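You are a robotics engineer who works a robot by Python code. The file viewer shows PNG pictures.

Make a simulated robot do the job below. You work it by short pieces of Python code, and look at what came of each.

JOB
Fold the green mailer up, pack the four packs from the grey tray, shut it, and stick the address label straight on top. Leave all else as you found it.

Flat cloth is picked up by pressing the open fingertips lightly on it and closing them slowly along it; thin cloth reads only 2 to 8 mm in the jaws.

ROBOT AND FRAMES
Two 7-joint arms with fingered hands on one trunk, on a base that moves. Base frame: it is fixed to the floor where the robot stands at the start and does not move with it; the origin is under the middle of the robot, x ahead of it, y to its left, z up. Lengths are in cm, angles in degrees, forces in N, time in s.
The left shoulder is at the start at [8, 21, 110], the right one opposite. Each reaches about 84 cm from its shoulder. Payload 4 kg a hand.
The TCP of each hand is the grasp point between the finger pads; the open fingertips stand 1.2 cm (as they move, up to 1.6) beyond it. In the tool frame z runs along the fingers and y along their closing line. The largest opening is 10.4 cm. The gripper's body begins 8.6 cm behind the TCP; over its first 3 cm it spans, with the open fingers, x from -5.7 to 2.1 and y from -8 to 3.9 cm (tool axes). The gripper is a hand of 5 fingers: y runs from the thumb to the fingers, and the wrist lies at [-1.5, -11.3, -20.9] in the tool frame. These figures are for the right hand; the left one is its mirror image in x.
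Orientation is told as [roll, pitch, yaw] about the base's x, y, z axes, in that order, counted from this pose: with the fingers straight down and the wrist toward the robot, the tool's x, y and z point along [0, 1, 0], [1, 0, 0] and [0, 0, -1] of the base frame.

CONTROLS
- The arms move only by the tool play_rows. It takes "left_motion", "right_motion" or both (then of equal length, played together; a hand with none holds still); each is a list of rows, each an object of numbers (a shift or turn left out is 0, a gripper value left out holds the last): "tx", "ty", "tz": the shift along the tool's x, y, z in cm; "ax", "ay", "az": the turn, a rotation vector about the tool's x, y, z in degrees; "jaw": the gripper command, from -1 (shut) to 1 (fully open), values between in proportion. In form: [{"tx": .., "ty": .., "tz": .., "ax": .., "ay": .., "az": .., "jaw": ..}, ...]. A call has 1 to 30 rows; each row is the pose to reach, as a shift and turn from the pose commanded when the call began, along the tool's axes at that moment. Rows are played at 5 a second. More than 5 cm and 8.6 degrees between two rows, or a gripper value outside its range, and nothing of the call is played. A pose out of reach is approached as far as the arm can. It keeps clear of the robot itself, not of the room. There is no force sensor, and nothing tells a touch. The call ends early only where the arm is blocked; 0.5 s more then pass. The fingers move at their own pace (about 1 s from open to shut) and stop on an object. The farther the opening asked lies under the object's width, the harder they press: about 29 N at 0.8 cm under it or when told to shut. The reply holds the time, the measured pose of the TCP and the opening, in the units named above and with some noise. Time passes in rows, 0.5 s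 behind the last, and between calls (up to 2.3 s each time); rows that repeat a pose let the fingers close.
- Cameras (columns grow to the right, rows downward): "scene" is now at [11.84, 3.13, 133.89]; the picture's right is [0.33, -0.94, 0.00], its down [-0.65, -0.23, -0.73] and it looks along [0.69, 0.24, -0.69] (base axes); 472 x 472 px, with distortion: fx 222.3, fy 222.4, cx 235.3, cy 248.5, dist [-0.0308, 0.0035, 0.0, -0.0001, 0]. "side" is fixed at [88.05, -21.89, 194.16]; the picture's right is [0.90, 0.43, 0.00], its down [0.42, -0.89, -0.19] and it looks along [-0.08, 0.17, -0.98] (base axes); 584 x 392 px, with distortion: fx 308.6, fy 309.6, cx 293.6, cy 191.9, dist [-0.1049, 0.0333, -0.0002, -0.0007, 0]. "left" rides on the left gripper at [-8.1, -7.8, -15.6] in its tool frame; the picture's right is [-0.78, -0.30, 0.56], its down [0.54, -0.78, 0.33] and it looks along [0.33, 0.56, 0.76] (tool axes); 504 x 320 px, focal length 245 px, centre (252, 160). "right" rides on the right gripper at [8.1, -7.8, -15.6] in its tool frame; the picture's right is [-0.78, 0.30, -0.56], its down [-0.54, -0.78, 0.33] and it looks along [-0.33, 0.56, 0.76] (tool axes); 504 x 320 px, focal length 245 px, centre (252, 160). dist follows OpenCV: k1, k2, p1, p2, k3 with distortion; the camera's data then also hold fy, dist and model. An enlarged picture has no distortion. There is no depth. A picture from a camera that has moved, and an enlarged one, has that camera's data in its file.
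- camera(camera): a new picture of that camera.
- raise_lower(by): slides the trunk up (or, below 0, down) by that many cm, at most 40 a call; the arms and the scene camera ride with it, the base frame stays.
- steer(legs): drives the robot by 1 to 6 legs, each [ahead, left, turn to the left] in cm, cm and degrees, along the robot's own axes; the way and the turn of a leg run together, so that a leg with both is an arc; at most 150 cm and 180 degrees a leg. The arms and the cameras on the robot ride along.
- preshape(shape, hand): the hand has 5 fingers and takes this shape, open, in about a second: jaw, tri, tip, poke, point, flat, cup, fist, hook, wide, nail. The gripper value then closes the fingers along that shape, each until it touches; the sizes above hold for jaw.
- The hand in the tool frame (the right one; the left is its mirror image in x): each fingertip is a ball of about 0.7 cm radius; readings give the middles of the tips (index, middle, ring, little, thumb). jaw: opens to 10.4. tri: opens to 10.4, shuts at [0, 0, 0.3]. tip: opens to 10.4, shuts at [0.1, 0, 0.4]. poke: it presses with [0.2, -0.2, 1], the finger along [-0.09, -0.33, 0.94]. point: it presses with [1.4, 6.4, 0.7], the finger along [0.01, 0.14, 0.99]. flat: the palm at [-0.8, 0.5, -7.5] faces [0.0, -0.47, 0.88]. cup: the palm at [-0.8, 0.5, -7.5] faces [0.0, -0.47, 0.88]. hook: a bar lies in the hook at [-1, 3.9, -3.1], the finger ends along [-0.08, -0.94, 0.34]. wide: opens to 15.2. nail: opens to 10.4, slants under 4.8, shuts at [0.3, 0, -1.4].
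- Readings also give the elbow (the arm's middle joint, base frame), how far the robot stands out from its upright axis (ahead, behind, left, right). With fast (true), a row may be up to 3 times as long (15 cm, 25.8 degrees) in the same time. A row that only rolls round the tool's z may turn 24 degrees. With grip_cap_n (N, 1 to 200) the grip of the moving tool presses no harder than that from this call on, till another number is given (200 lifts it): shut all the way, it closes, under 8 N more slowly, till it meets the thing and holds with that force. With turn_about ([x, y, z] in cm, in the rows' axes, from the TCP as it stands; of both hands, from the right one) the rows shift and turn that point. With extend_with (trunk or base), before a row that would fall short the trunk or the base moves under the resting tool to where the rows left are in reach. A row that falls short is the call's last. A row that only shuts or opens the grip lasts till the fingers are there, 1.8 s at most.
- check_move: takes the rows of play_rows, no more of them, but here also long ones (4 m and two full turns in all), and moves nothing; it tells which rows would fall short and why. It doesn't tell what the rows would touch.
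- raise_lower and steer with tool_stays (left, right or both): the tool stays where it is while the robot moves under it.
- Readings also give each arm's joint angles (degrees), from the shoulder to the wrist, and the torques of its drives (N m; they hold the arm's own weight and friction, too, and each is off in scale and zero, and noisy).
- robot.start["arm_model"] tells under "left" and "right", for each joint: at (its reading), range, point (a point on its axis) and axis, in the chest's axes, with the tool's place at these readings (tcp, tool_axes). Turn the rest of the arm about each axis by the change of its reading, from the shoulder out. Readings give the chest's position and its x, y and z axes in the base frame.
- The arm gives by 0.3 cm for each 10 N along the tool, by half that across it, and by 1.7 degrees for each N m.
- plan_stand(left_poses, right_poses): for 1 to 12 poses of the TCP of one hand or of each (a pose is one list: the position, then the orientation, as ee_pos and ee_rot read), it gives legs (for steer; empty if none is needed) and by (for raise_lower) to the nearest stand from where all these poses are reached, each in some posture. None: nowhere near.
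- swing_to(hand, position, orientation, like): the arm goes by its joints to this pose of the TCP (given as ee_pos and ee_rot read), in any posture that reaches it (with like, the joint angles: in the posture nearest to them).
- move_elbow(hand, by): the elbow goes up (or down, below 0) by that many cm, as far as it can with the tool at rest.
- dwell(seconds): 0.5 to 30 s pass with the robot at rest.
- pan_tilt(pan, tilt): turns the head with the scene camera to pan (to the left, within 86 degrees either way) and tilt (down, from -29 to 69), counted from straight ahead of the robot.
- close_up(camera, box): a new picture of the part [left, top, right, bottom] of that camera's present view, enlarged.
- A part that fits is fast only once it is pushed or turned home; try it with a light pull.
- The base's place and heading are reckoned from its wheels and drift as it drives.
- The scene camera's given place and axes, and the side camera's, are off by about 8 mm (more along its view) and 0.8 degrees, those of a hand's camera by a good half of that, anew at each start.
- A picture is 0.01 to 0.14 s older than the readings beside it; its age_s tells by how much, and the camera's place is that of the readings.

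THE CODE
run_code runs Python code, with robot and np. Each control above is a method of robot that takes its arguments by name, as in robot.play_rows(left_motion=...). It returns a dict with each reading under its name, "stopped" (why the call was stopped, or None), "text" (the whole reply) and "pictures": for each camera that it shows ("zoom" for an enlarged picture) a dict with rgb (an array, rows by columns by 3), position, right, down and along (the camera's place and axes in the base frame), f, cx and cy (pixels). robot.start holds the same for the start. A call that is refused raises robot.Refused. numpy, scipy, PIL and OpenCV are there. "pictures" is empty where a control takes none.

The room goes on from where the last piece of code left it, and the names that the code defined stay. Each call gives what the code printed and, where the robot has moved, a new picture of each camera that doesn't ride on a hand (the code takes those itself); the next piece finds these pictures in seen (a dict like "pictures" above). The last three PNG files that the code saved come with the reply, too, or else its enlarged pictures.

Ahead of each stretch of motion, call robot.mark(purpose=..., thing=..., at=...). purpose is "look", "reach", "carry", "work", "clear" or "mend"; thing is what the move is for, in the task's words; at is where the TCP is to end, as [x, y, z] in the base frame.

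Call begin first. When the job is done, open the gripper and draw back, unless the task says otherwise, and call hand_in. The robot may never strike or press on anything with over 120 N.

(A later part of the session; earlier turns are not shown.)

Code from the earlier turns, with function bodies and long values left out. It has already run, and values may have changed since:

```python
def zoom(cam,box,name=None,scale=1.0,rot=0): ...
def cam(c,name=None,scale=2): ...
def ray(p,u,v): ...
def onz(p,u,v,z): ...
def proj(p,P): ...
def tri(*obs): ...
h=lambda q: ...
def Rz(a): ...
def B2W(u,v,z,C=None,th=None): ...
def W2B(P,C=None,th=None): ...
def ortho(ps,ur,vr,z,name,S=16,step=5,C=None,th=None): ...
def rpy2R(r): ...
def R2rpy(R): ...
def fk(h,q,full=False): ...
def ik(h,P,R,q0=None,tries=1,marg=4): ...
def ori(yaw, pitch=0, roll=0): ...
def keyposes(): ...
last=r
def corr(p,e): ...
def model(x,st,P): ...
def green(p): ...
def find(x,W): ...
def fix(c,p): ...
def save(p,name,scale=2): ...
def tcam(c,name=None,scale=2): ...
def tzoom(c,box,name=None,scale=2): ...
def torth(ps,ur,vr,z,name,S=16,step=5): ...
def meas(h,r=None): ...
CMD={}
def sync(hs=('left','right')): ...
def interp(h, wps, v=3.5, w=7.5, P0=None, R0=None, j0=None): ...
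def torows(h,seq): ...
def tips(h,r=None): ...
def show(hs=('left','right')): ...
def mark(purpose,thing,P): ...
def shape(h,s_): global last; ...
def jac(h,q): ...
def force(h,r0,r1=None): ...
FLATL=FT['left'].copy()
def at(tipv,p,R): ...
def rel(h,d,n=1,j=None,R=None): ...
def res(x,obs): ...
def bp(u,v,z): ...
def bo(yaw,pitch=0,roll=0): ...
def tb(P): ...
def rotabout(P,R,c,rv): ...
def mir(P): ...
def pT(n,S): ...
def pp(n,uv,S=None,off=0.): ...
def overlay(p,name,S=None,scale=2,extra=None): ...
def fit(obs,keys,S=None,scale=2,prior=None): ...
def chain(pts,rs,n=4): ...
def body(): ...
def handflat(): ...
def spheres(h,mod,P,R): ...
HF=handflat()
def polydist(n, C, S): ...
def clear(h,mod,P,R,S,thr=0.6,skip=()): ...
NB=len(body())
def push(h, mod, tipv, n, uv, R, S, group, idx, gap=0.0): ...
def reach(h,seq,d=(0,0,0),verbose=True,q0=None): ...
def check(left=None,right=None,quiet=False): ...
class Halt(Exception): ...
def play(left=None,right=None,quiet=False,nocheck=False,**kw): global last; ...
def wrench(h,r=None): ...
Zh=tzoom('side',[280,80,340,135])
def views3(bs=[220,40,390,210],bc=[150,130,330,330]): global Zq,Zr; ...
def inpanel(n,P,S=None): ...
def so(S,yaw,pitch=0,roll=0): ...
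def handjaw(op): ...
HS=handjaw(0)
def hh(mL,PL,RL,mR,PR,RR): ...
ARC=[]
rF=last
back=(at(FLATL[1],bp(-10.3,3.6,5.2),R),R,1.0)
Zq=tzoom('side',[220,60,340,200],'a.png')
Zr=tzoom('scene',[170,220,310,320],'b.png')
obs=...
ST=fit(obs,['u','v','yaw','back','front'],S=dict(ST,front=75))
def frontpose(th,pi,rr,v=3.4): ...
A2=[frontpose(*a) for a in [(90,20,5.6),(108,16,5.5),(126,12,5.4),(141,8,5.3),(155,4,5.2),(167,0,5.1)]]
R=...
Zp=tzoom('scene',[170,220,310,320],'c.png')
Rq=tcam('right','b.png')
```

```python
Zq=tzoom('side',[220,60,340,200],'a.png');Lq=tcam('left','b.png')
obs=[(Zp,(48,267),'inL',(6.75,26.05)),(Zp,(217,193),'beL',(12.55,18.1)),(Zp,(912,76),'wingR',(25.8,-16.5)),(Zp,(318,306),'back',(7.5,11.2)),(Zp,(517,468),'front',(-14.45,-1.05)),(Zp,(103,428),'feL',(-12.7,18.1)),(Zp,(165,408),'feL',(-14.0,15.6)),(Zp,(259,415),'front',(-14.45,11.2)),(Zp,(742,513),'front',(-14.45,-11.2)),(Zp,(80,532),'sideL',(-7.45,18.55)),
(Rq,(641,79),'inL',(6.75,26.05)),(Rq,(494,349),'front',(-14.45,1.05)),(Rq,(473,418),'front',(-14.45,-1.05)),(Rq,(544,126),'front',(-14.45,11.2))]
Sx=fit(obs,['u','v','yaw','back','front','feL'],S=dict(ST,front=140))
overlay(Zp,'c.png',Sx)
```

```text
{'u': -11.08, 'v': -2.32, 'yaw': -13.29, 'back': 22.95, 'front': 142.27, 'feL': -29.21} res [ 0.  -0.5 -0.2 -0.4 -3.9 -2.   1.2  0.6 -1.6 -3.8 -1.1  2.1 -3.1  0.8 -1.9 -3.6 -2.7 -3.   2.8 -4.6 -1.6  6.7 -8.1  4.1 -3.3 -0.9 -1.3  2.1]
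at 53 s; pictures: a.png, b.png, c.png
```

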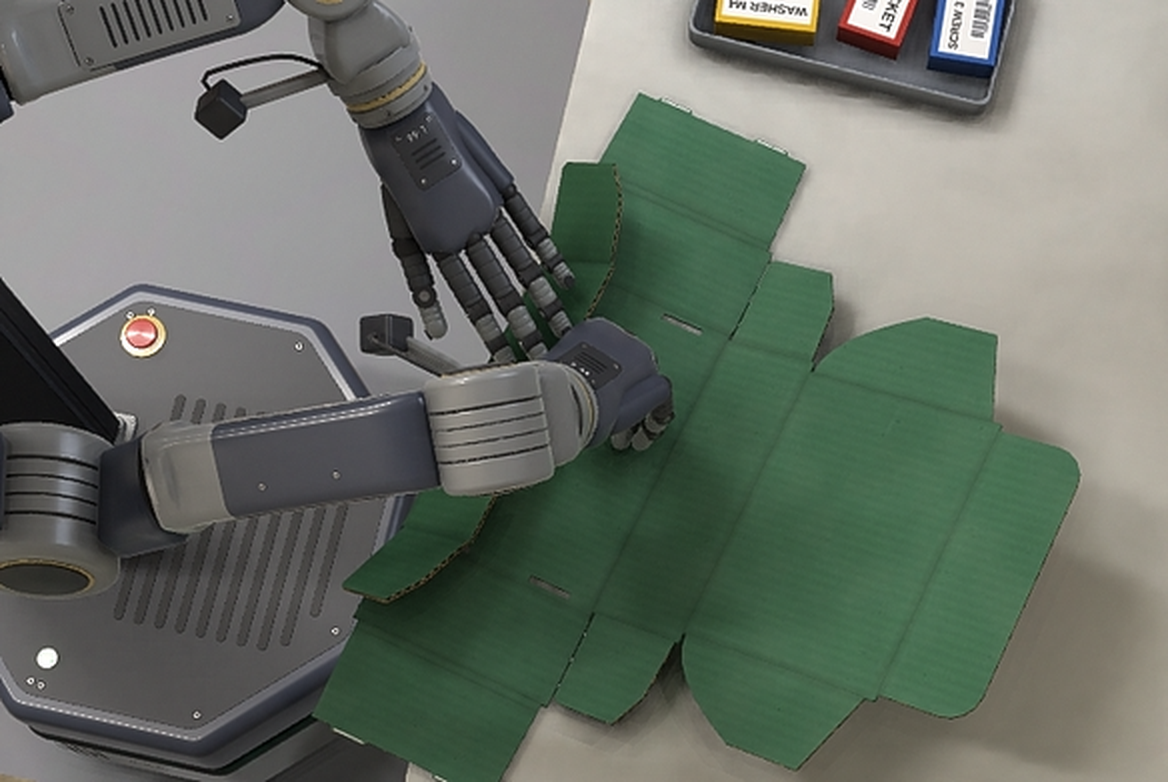

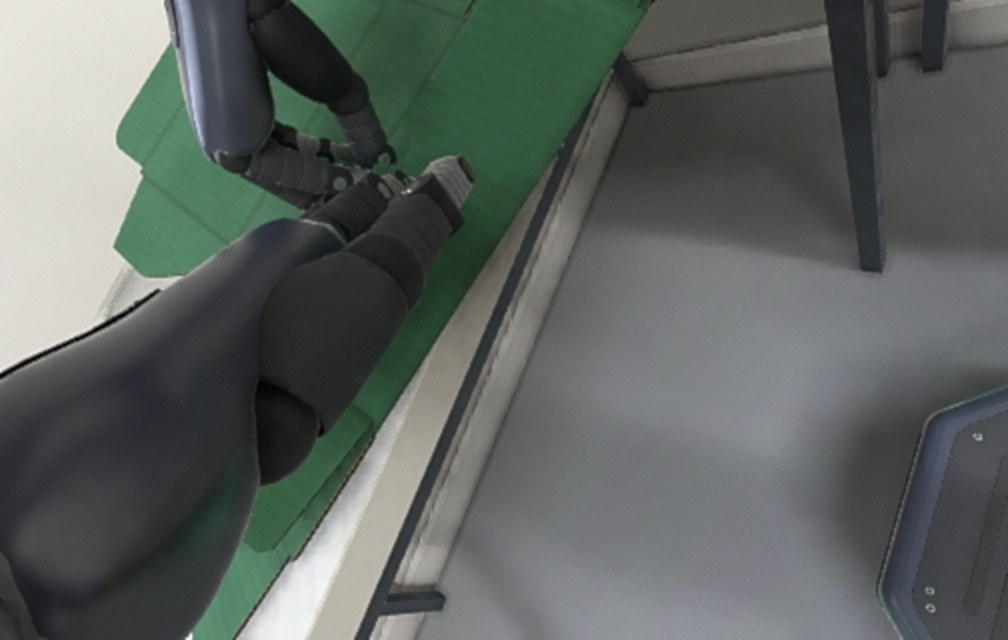

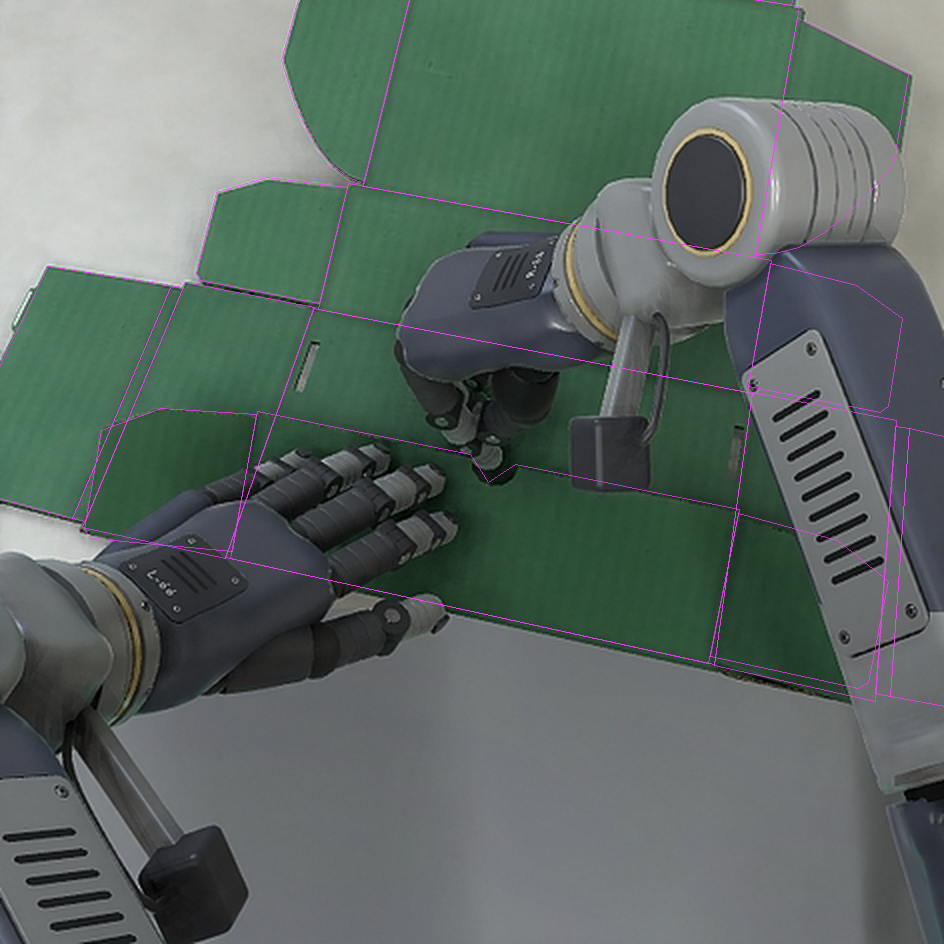

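```python
ST.update(Sx);ST.update(feL=0);BX=[ST['u'],ST['v'],ST['yaw']]
A3=[frontpose(*a) for a in [(140,5,5.3),(122,10,5.4),(103,15,5.5),(84,19,5.6),(58,22,5.7)]]
mark('clear','front wall of the green mailer',A3[-1][0])
play(left=interp('left',A3));print(tb(tips('left')),force('left',rF))
Zq=tzoom('side',[220,60,340,200],'a.png');Zr=tzoom('scene',[170,220,310,320],'b.png');Rq=tcam('right','c.png')
```

```text
left pos [-28.79   9.08  78.65] err [-0.07 -0.02 -0.06] rerr [-0.41  0.11  0.05] w 9.6 
   q [  76.7  -49.5  -19.3  113.6   41.9  -86.6 -115. ] tq [ 0.24 -4.7  -1.8   5.2   1.   -0.51  0.  ]
[[-13.59   2.03   4.31]
 [-11.44   3.42   4.05]
 [-11.28   5.79   4.22]
 [-12.34   9.     4.18]
 [-18.92   1.76   4.81]] [-1.19 -0.11 -2.67]
at 55 s; pictures: scene, side, a.png, b.png, c.png
```

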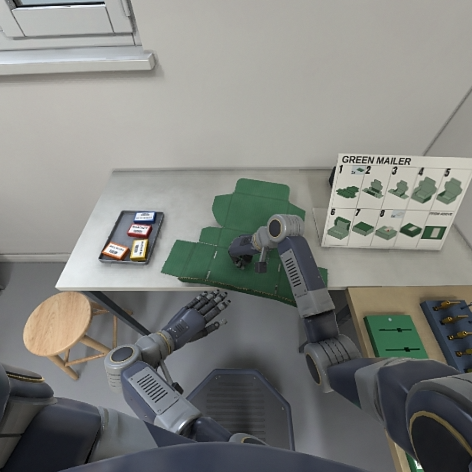

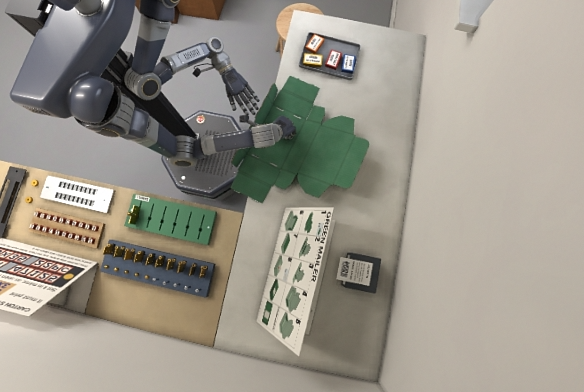

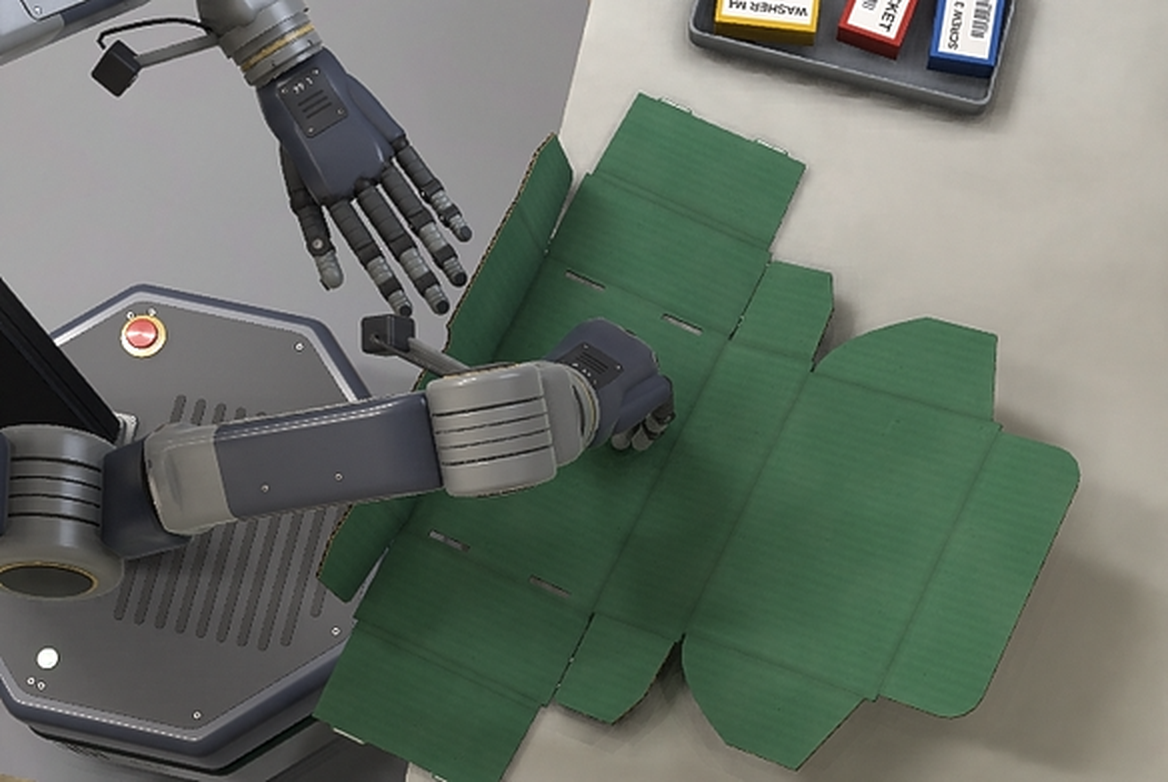

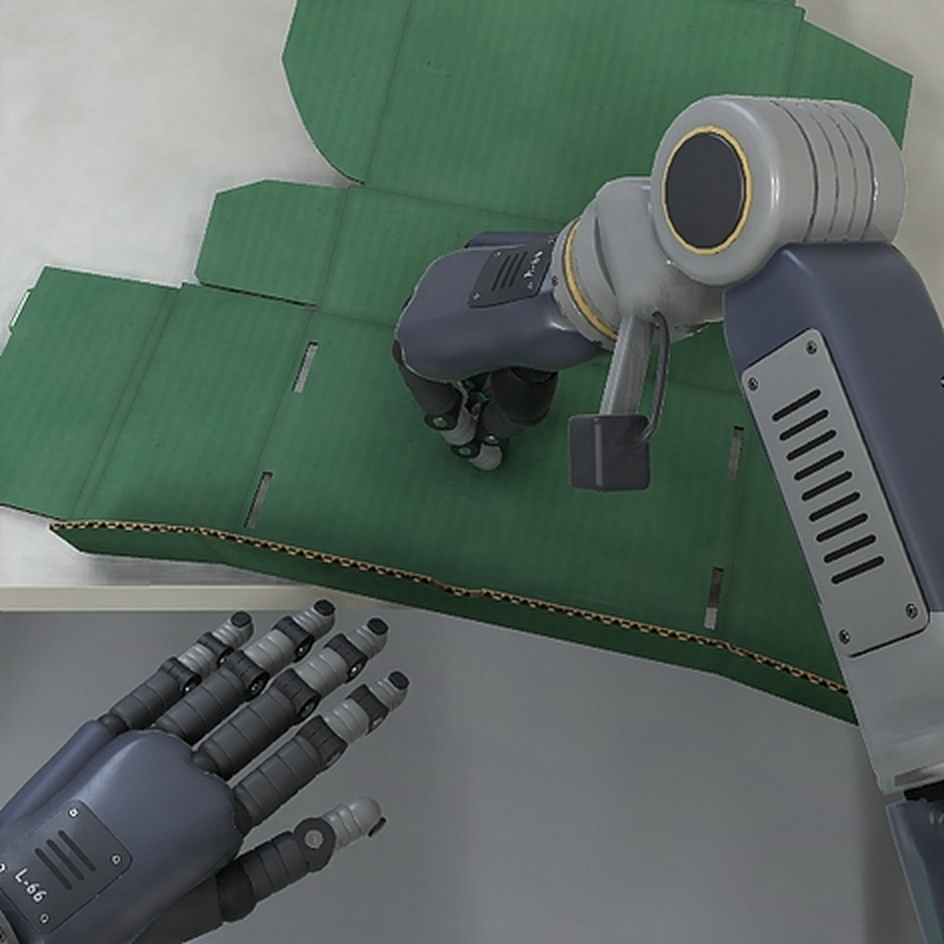

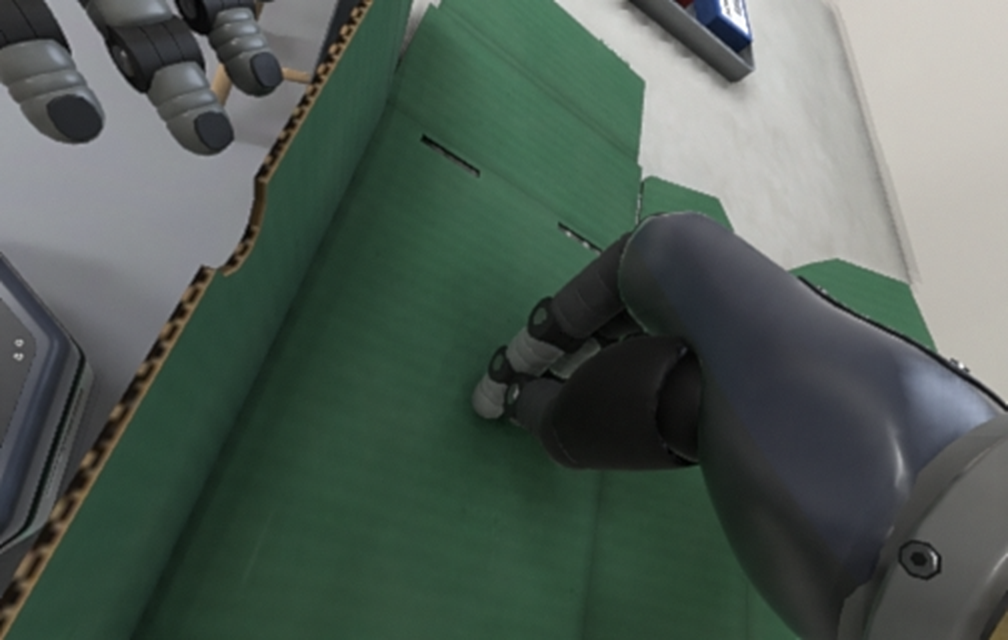

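```python
obs=[(Zq,(640,93),'inL',(-6.8,26.05)),(Zq,(805,165),'inL',(6.75,26.05)),(Zq,(313,716),'inR',(-6.8,-26.05)),(Zq,(997,336),'wingL',(25.8,16.5)),(Zq,(797,770),'wingR',(25.8,-16.5)),(Zq,(554,134),'feL',(-12.7,18.1)),(Zq,(317,576),'feR',(-12.7,-18.1)),(Zq,(346,602),'feR',(-8.0,-18.0)),
 (Zr,(46,267),'inL',(6.75,26.05)),(Zr,(215,193),'beL',(12.55,18.1)),(Zr,(912,76),'wingR',(25.8,-16.5)),(Zr,(317,306),'back',(7.5,11.2)),(Zr,(52,526),'feL',(-12.7,18.1)),(Zr,(80,551),'feL',(-8.0,18.0)),(Zr,(433,581),'front',(-14.45,1.05)),(Zr,(482,591),'front',(-14.45,-1.05)),(Rq,(260,177),'front',(-14.45,1.05)),(Rq,(208,267),'front',(-14.45,-1.05))]
ST=fit(obs,['u','v','yaw','back','front','feL','feR'],S=dict(ST,front=75))
overlay(Zr,'b.png')
```

```text
{'u': -11.16, 'v': -2.25, 'yaw': -13.57, 'back': 22.01, 'front': 75.18, 'feL': -8.95, 'feR': -7.39} res [ 1.2  0.7  2.   0.7  1.3 -3.3 -1.2  0.  -3.4 -3.3 -0.7 -2.6  1.2 -1.4  1.2 -2.7 -0.2 -1.   0.6 -0.  -3.4  2.   0.4  1.3 -4.2  0.5  1.3 -1.8 -5.5
 -2.5 -4.9 -1.5 -3.9  9.9 -0.8  2.1]
at 55 s; pictures: b.png
```

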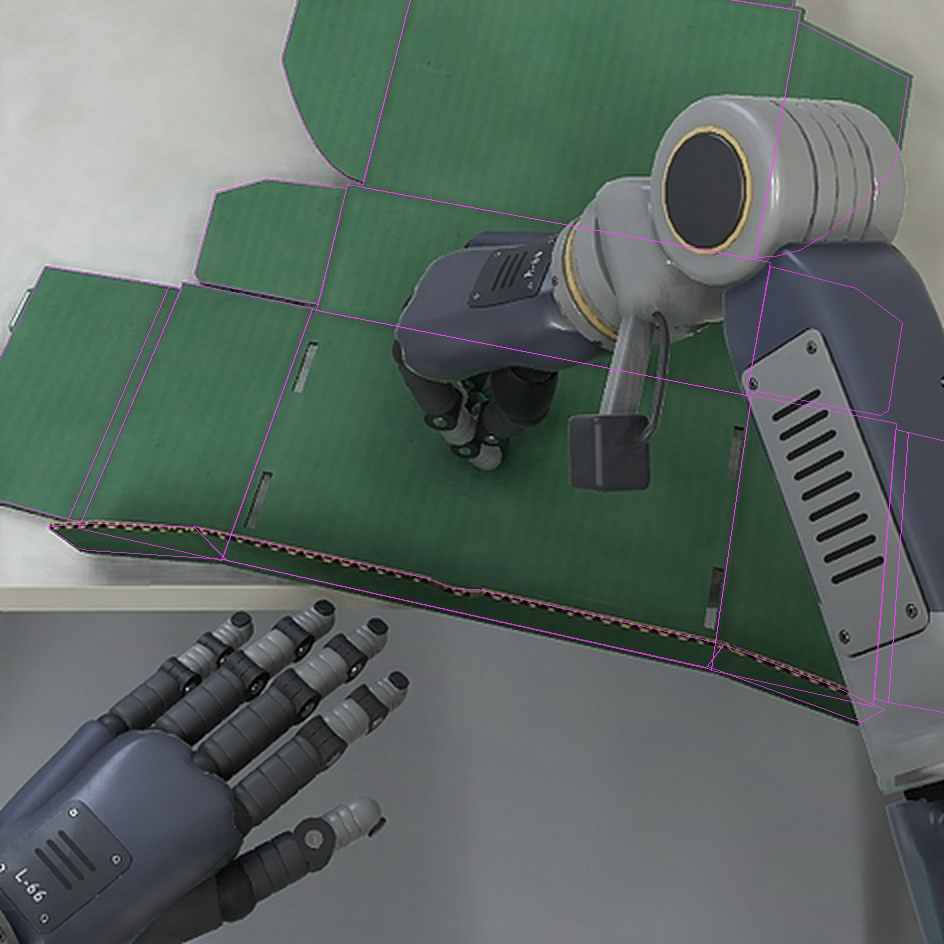

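```python
ST.update(lid=-2);BX=[ST['u'],ST['v'],ST['yaw']]
def lerpS(A,B,t): return {k:A[k]*(1-t)+B[k]*t for k in A}
SG=dict(ST,u=-10.2,v=-0.7,yaw=16.0)
Rp=ori(-28,-10);p0=pp('inL',(3,22))[0];p0[2]=80.75
Rm=ori(-38,10)
sl=interp('left',[(at(FLATL[1],bp(-11.6,6,9.5),ori(-42,16)),ori(-42,16),1.0),(at(FLATL[1],bp(-6,16,10),ori(-34,2)),ori(-34,2),1.0),(at(FLATL[1],p0+[0,0,3.2],Rp),Rp,1.0),(at(FLATL[1],p0+[0,0,0.5],Rp),Rp,1.0),(at(FLATL[1],p0+[0,0,-0.55],Rp),Rp,1.0,2)])
for a,b,_ in sl: print(tb(a+b@FLATL[1]),clear('left',HF,a,b,ST,1.0),hh(HF,a,b,HS,*meas('right')))
hp=inpanel('base',CMD['right'][0])[:2];print(hp)
sl2=[];sr2=[]
for t in np.linspace(0,1,8)[1:]:
    S=lerpS(ST,SG,t);p=pp('inL',(3,22),S)[0];p[2]=80.2;R=ori(-28+12*t,-10);sl2.append((at(FLATL[1],p,R),R,1.0))
    q=pp('base',hp,S)[0];q[2]=81.22;sr2.append((q,Rz(np.radians(-10*t))@CMD['right'][1],-1.0))
    c=pp('inR',[(6.75,-26.4),(0,-26.4),(-6.8,-26.4)],S)
    print(p,clear('left',HF,*sl2[-1][:2],S,0.8),c[:,:2].ravel())
sr=[(CMD['right'][0],CMD['right'][1],-1.0)]*(len(sl)-1)+[(np.r_[CMD['right'][0][:2],81.22],CMD['right'][1],-1.0)]
print(check(sl+sl2,sr+sr2))
```

```text
[-11.42   4.64   6.84] {} 9.72
[-11.6   6.    9.5] {} 10.4
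[-9.66  9.29  9.69] {} 9.81
[-7.79 12.62  9.85] {} 10.51
[-6. 16. 10.] {} 12.13
[-3.7  17.48  8.42] {} 11.84
[-1.43 18.98  6.83] {} 12.27
[ 0.8  20.48  5.24] {} 12.32
[ 3.   22.    3.65] {} 12.78
[ 3.   22.    0.95] {'inL': (0.23, 47), 'table': (0.43, 47)} 12.53
[ 3.   22.    0.43] {'rimL': (0.62, 36), 'inL': (-0.29, 47), 'table': (-0.09, 47)} 12.5
[ 3.  22.  -0.1] {'sideL': (0.93, 36), 'rimL': (0.32, 36), 'inL': (-0.82, 47), 'table': (-0.62, 47)} 12.49
[0.68 1.  ]
[-4.49 19.19 80.2 ] {'rimL': (0.39, 36), 'inL': (-0.82, 47), 'table': (-0.62, 47)} [ -8.64 -29.17 -15.31 -28.08 -22.02 -26.97]
[-5.93 19.84 80.2 ] {'rimL': (0.47, 36), 'inL': (-0.82, 47), 'table': (-0.62, 47)} [ -6.52 -28.7  -13.24 -28.1  -20.01 -27.49]
[-7.4  20.36 80.2 ] {'rimL': (0.55, 36), 'inL': (-0.82, 47), 'table': (-0.62, 47)} [ -4.41 -28.09 -11.16 -27.98 -17.96 -27.88]
[-8.89 20.77 80.2 ] {'rimL': (0.63, 36), 'inL': (-0.82, 47), 'table': (-0.62, 47)} [ -2.34 -27.33  -9.08 -27.72 -15.87 -28.11]
[-10.39  21.06  80.2 ] {'rimL': (0.72, 36), 'inL': (-0.82, 47), 'table': (-0.62, 47)} [ -0.31 -26.43  -7.   -27.31 -13.74 -28.21]
[-11.89  21.23  80.2 ] {'inL': (-0.82, 47), 'table': (-0.62, 47)} [  1.66 -25.39  -4.95 -26.77 -11.61 -28.15]
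[-13.38  21.27  80.2 ] {'inL': (-0.82, 47), 'table': (-0.62, 47)} [  3.57 -24.22  -2.92 -26.08  -9.46 -27.95]
True
at 55 s; pictures: scene, side
```

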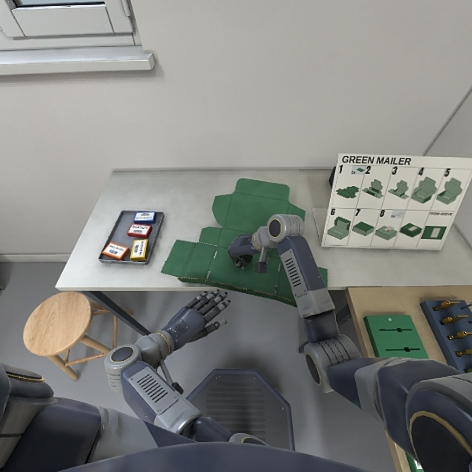

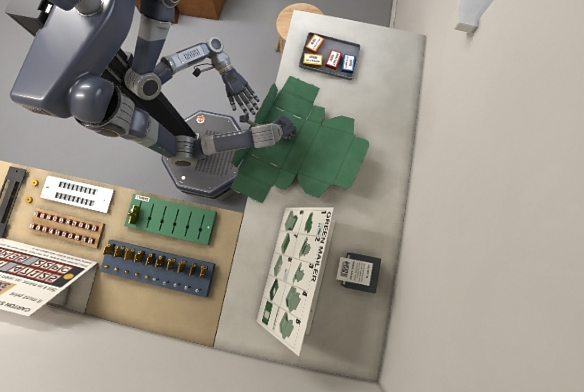

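```python
show(['right'])
sl[-1]=(sl[-1][0]+[0,0,-0.25],)+sl[-1][1:]
sl2=[(a+[0,0,-0.25],b,c) for a,b,c in sl2]
sr[-1]=(np.r_[sr[-1][0][:2],81.15],)+sr[-1][1:]
sr2=[(np.r_[a[:2],81.15],b,c) for a,b,c in sr2]
mark('carry','green mailer',sl2[-1][0])
play(sl+sl2,sr+sr2);print(tips('left'),tips('right'))
views3([220,40,390,210],[150,160,330,330]);Rq=tcam('right','c.png')
```

```text
right pos [-9.97 -1.46 81.24] err [ 0.28 -0.03  0.44] rerr [-0.   -0.54  0.06] w 0.0 
   q [ -6.9  23.5  -9.1  81.   29.3 -82.8 -50.9] tq [ 0.38  4.85  0.13  2.46 -0.18 -0.16 -0.15]
left pos [-23.6   23.07  80.15] err [ 0.47 -0.16  0.23] rerr [-0.4  -1.76  0.19] w 9.6 
   q [ 81.  -26.4 -48.5 118.2   3.5 -82.1 -54.1] tq [-0.19 -2.45  1.32  2.94 -1.12 -0.9  -0.15]
right pos [-9.66  0.27 81.36] err [ 0.16 -0.18  0.21] rerr [-0.08  0.05  0.23] w 0.0 
   q [-10.5  22.6  -9.4  82.2  23.9 -78.4 -38. ] tq [ 0.19  7.68  0.53  4.98  0.21  0.6  -0.06]
[[-14.46  19.2   81.27]
 [-12.83  21.23  80.68]
 [-13.1   23.52  81.07]
 [-14.69  26.19  82.42]
 [-18.74  17.39  83.95]] [[-10.21   0.46  81.15]
 [ -8.72  -0.03  81.06]
 [ -7.08  -0.95  81.36]
 [ -5.69  -1.48  82.44]
 [ -9.33   0.87  81.37]]
at 59 s; pictures: scene, side, a.png, b.png, c.png
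```

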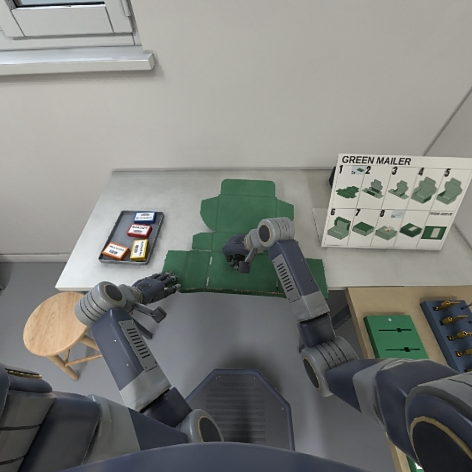

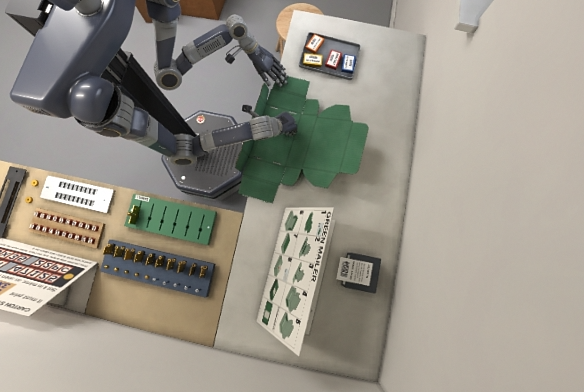

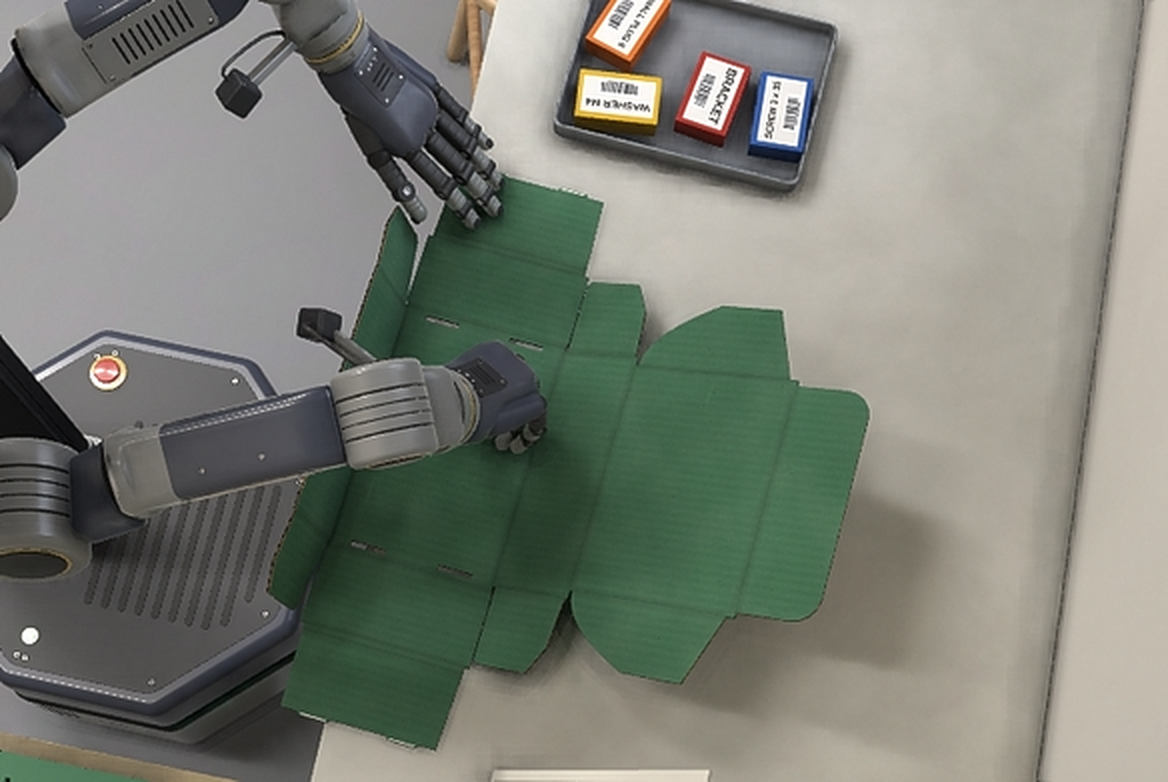

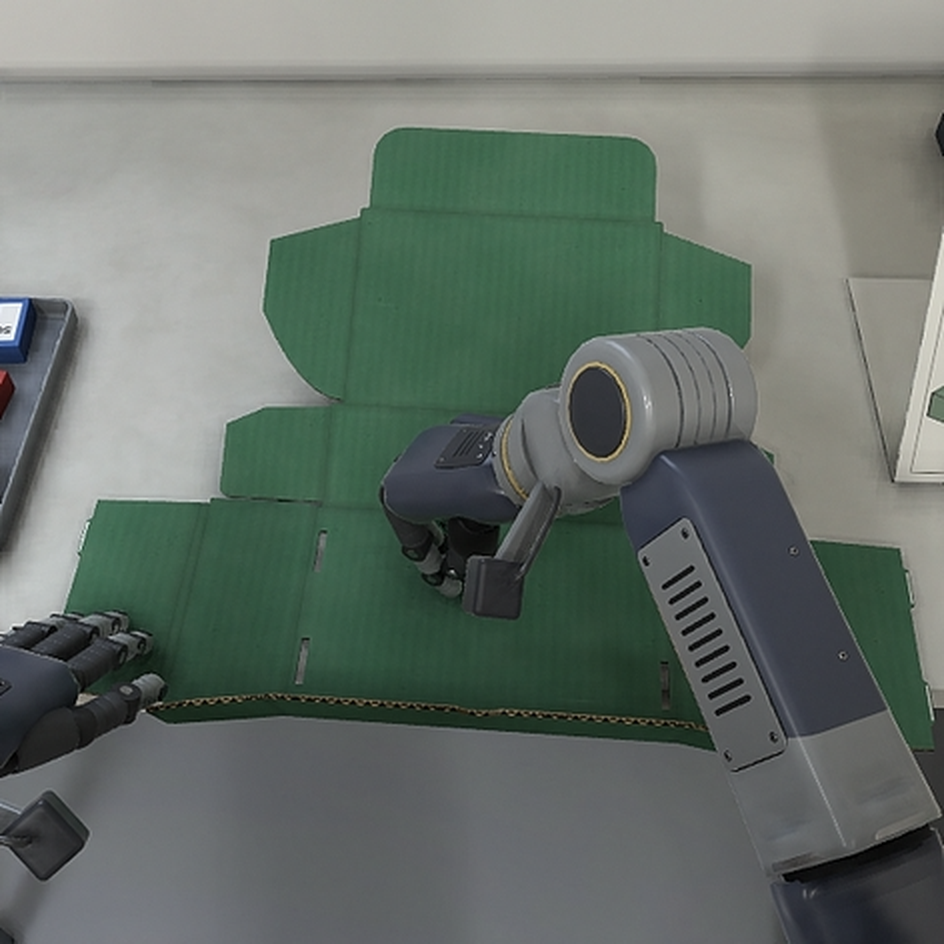

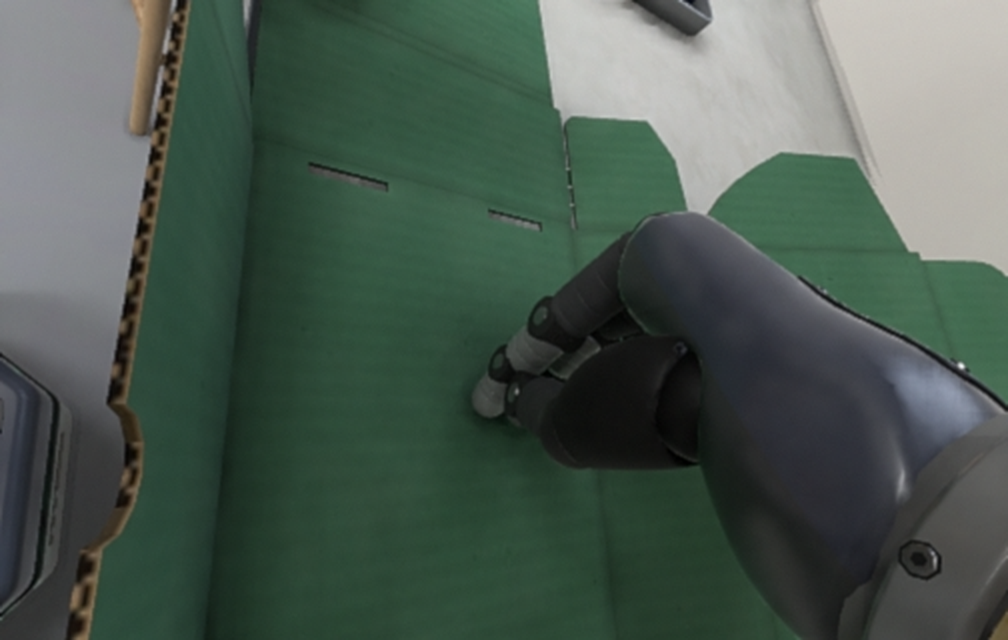

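```python
obs=[(Zq,(602,202),'inL',(6.75,26.05)),(Zq,(281,705),'inR',(-6.8,-26.05)),(Zq,(436,750),'inR',(6.75,-26.05)),(Zq,(783,311),'wingL',(25.8,16.5)),(Zq,(682,684),'wingR',(25.8,-16.5)),(Zq,(399,207),'feL',(-12.7,18.1)),(Zq,(268,591),'feR',(-12.7,-18.1)),
 (Zr,(98,501),'inL',(6.75,26.05)),(Zr,(900,548),'inR',(6.75,-26.05)),(Zr,(271,240),'wingL',(25.8,16.5)),(Zr,(751,266),'wingR',(25.8,-16.5)),(Zr,(226,424),'beL',(12.55,18.1)),(Zr,(444,706),'front',(-14.45,1.05)),(Zr,(486,709),'front',(-14.45,-1.05))]
ST=fit(obs,['u','v','yaw','back','lid','front'])
BX=[ST['u'],ST['v'],ST['yaw']]
SG=dict(ST,u=-10.2,v=-0.6,yaw=15.0)
Rp=ori(-12,-16);e0=(7.5,21.5);p0=pp('inL',(8.3,21.5))[0];p0[2]=80.75
sl=interp('left',[rel('left',(1,0,2.6)),(at(FLATL[1],p0+[0,0,1.8],Rp),Rp,1.0,3),(at(FLATL[1],p0+[0,0,-0.65],Rp),Rp,1.0,2)])
for a,b,_ in sl: print(tb(a+b@FLATL[1]),clear('left',HF,a,b,ST,0.8))
hp=inpanel('base',CMD['right'][0])[:2];print(hp)
sl2=[];sr2=[]
for t in np.linspace(0,1,7):
    S=lerpS(ST,SG,t);p=pp('inL',(7.0,21.5),S)[0];p[2]=80.1;R=ori(-12+12*t,-16);sl2.append((at(FLATL[1],p,R),R,1.0))
    q=pp('base',hp,S)[0];q[2]=81.18;sr2.append((q,Rz(np.radians(-8*t))@CMD['right'][1],-1.0))
    c=pp('inR',[(6.75,-26.4),(0,-26.4)],S)
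    print(p,clear('left',HF,*sl2[-1][:2],S,0.8),c[:,:2].ravel())
sr=[(CMD['right'][0],CMD['right'][1],-1.0)]*len(sl)
print(check(sl+sl2,sr+sr2))
```

```text
{'u': -11.73, 'v': -1.71, 'yaw': -4.59, 'back': 21.22, 'lid': 1.79, 'front': 73.65} res [ 4.4  0.8  1.1 -3.5 -0.4 -3.3 -0.5  0.5 -3.9 -2.8  0.5 -3.3  0.7 -2.7 -0.3 -3.9 -6.3  1.7 -0.2  1.2 -2.9  1.1  0.7 -1.4  9.1  0.7  6.9  0.7]
[-2.49 22.86  2.25] {}
[ 0.22 22.52  2.25] {}
[ 2.93 22.18  2.25] {}
[ 5.62 21.84  2.25] {}
[ 8.3  21.5   2.25] {}
[ 8.3  21.5   1.03] {'table': (0.51, 47)}
[ 8.3 21.5 -0.2] {'sideL': (0.28, 36), 'rimL': (-0.21, 36), 'inL': (-0.3, 36), 'table': (-0.72, 47)}
[1.73 2.31]
[-3.03 19.16 80.1 ] {'sideL': (0.28, 36), 'rimL': (-0.21, 36), 'inL': (-0.71, 47), 'table': (-0.72, 47)} [ -7.11 -28.57 -13.84 -28.03]
[-3.98 19.8  80.1 ] {'sideL': (0.31, 36), 'rimL': (-0.2, 36), 'inL': (-0.71, 47), 'table': (-0.72, 47)} [ -5.33 -28.08 -12.08 -27.92]
[-4.95 20.38 80.1 ] {'sideL': (0.34, 36), 'rimL': (-0.18, 36), 'inL': (-0.71, 47), 'table': (-0.72, 47)} [ -3.58 -27.5  -10.32 -27.73]
[-5.94 20.89 80.1 ] {'sideL': (0.37, 36), 'rimL': (-0.15, 36), 'inL': (-0.71, 47), 'table': (-0.72, 47)} [ -1.85 -26.84  -8.57 -27.45]
[-6.95 21.33 80.1 ] {'sideL': (0.4, 36), 'rimL': (-0.13, 36), 'inL': (-0.71, 47), 'table': (-0.72, 47)} [ -0.14 -26.09  -6.82 -27.08]
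[-7.97 21.69 80.1 ] {'sideL': (0.44, 36), 'rimL': (-0.1, 36), 'inL': (-0.71, 47), 'table': (-0.72, 47)} [  1.52 -25.26  -5.08 -26.63]
[-9.   21.98 80.1 ] {'sideL': (0.47, 36), 'rimL': (-0.08, 36), 'inL': (-0.71, 47), 'table': (-0.72, 47)} [  3.15 -24.35  -3.37 -26.1 ]
True
at 59 s; pictures: scene, side
```

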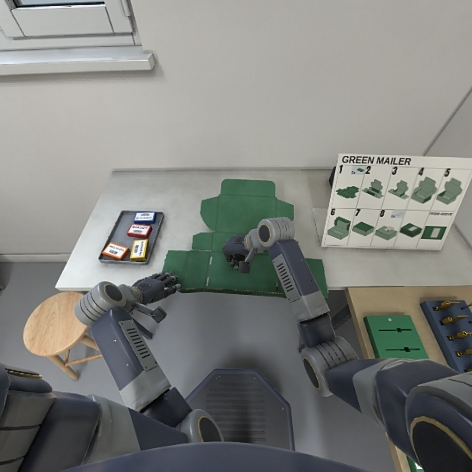

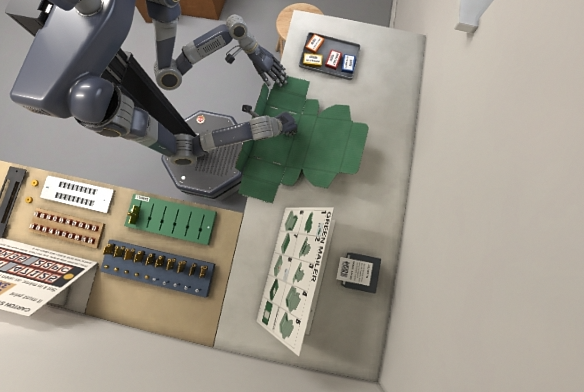

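```python
ex=list(zip(*spheres('right',HS,*meas('right'))))
Zh2=tzoom('scene',[210,215,290,295]);overlay(Zh2,'a.png',extra=ex)
Lq=tzoom('left',[200,0,440,150]);overlay(Lq,'b.png',extra=ex)
Zh=tzoom('side',[235,95,305,150]);overlay(Zh,'c.png',extra=ex)
```

```text
Traceback (most recent call last):
  File "code47", line 3, in <module>
    Lq=tzoom('left',[200,0,440,150]);overlay(Lq,'b.png',extra=ex)
                                     ~~~~~~~^^^^^^^^^^^^^^^^^^^^^
  File "code22", line 31, in overlay
    q=(proj(p,P)[0]+.5)*scale-.5;rr=r_*p['f']*scale/((P-p['position'])@p['along']);d.ellipse([q[0]-rr,q[1]-rr,q[0]+rr,q[1]+rr],outline=(255,255,0,200))
                                                                                   ~~~~~~~~~^^^^^^^^^^^^^^^^^^^^^^^^^^^^^^^^^^^^^^^^^^^^^^^^^^^^^^^^^^^
ValueError: x1 must be greater than or equal to x0
at 59 s; pictures: a.png
```

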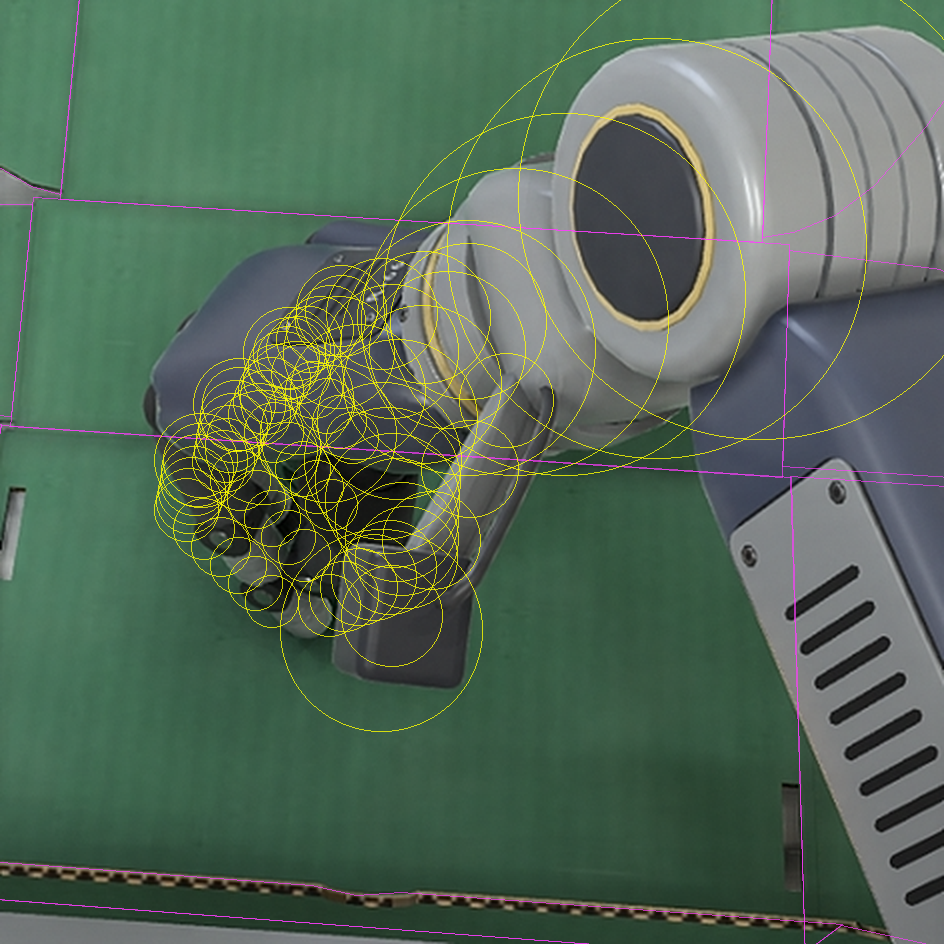

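```python
Zh2=tzoom('scene',[210,220,270,280],'a.png');Rz_=tzoom('right',[220,90,400,250],'b.png');Lq=tcam('left','c.png')
```

```text
at 59 s; pictures: a.png, b.png, c.png
```

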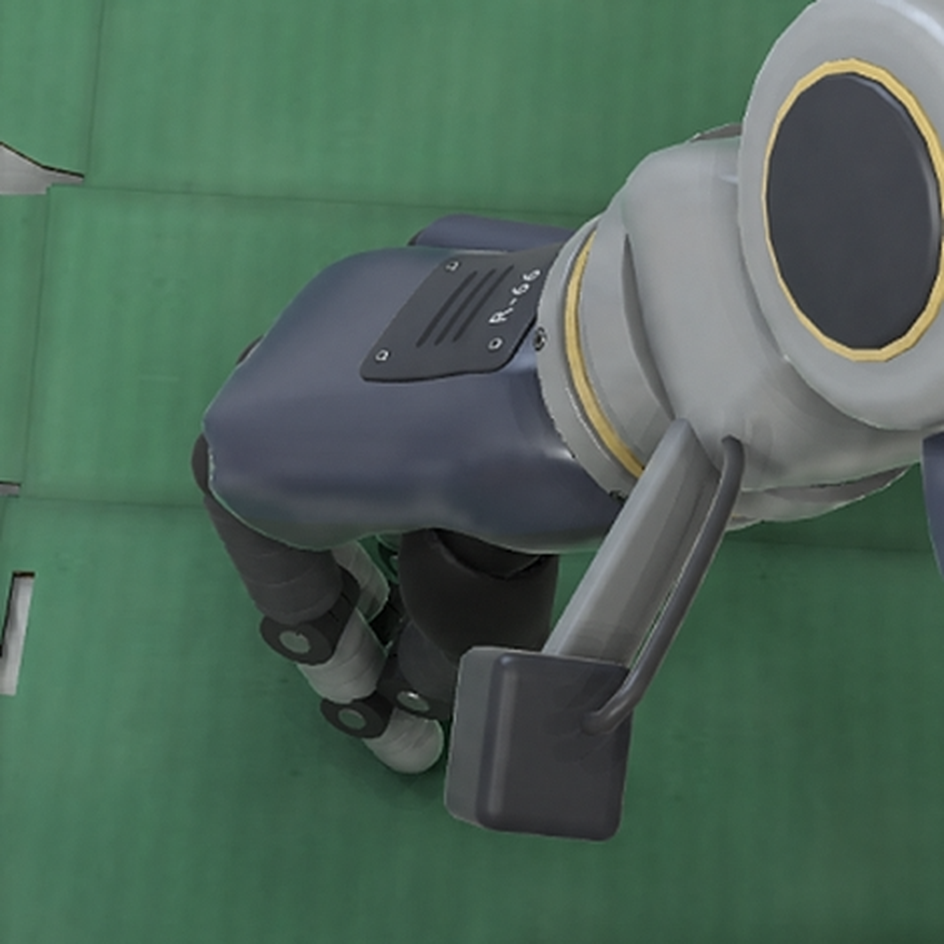

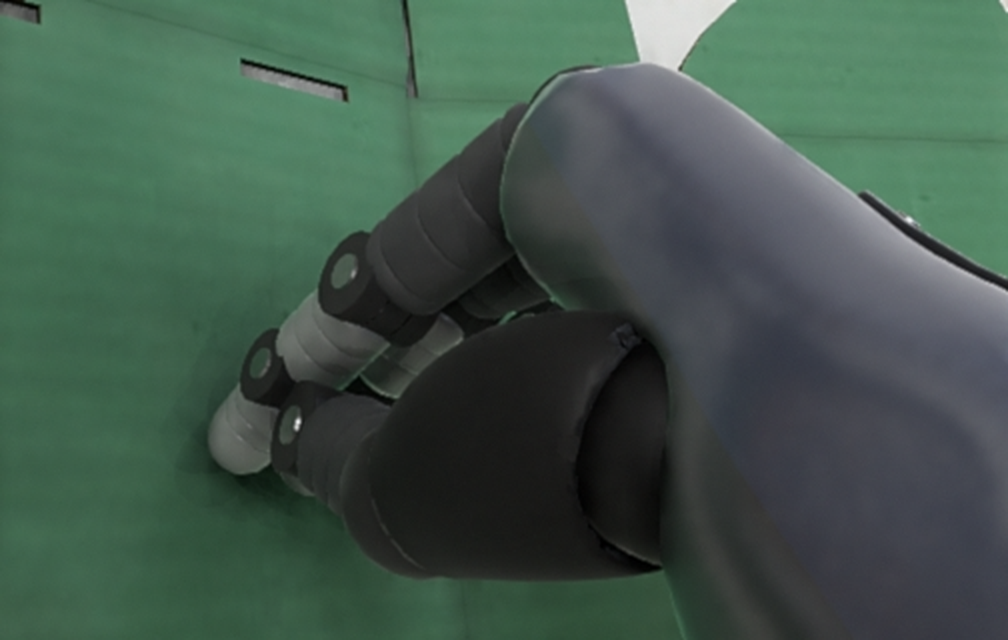

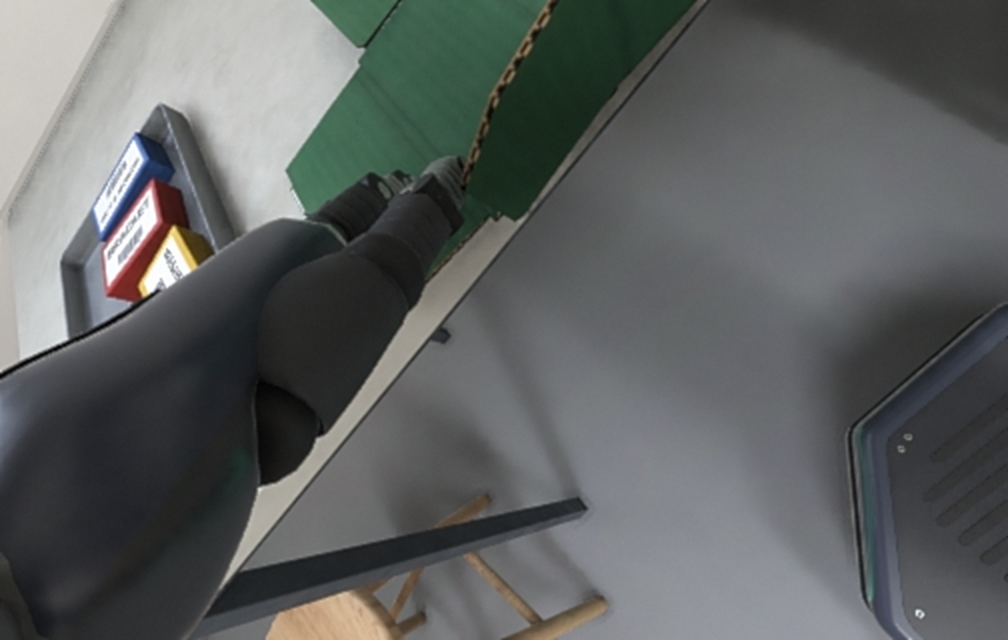

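```python
P_,R_=meas('right')
def onplane(p,px,xv):
    o,d=ray(p,*h(px));o=(o-P_)@R_;d=d@R_;return o+d*(xv-o[0])/d[0]
h=lambda q:((q[0]+.5)/2-.5,(q[1]+.5)/2-.5)
for n,a,b,xv in [('PIP',(293,641),(344,269),1.7),('DIP',(351,718),(260,361),1.45),('tip',(411,742),(243,440),0.6),('thIP',(410,700),(291,424),1.0),('MCP',(245,460),(570,140),1.3),('thumbbase',(480,520),(660,450),0.3),('thumbMCP',(475,640),(410,500),0.1)]:
    X,e=tri((Zh2,*h(a)),(Rz_,*h(b)));print(n,(X-P_)@R_,e,onplane(Zh2,a,xv),onplane(Rz_,b,xv))
print(last['right_fingertips'])
P_,R_=meas('left');Zh=tzoom('side',[235,30,305,100],'a.png');Zh2=tzoom('scene',[110,255,190,335],'b.png')
```

```text
PIP [ 2.12  0.9  -4.51] [0.03, 0.03] [ 1.7   1.29 -3.64] [ 1.7   1.49 -3.8 ]
DIP [ 2.16 -0.3  -2.79] [0.06, 0.06] [ 1.45  0.31 -1.25] [ 1.45  0.56 -1.42]
tip [ 1.7  -1.37 -2.16] [0.09, 0.09] [ 0.6  -0.48  0.22] [ 0.6  -0.3  -0.11]
thIP [ 1.73 -1.47 -3.7 ] [0.04, 0.04] [ 1.   -0.88 -2.21] [ 1.   -0.77 -2.45]
MCP [ 1.04  2.43 -7.94] [0.1, 0.1] [ 1.3   2.09 -8.59] [ 1.3   2.21 -8.09]
thumbbase [ 1.08 -2.97 -9.83] [0.0, 0.0] [ 0.3  -2.43 -8.52] [ 0.3 -2.4 -9.2]
thumbMCP [ 1.56 -3.09 -6.74] [0.1, 0.1] [ 0.1  -1.94 -3.95] [ 0.1  -2.13 -4.88]
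[[0.56, -0.11, 0.22], [-0.96, 0.26, 0.28], [-2.84, 0.31, -0.02], [-4.3, 0.52, -1.12], [0.03, 0.68, -0.06]]
at 59 s; pictures: a.png, b.png
```

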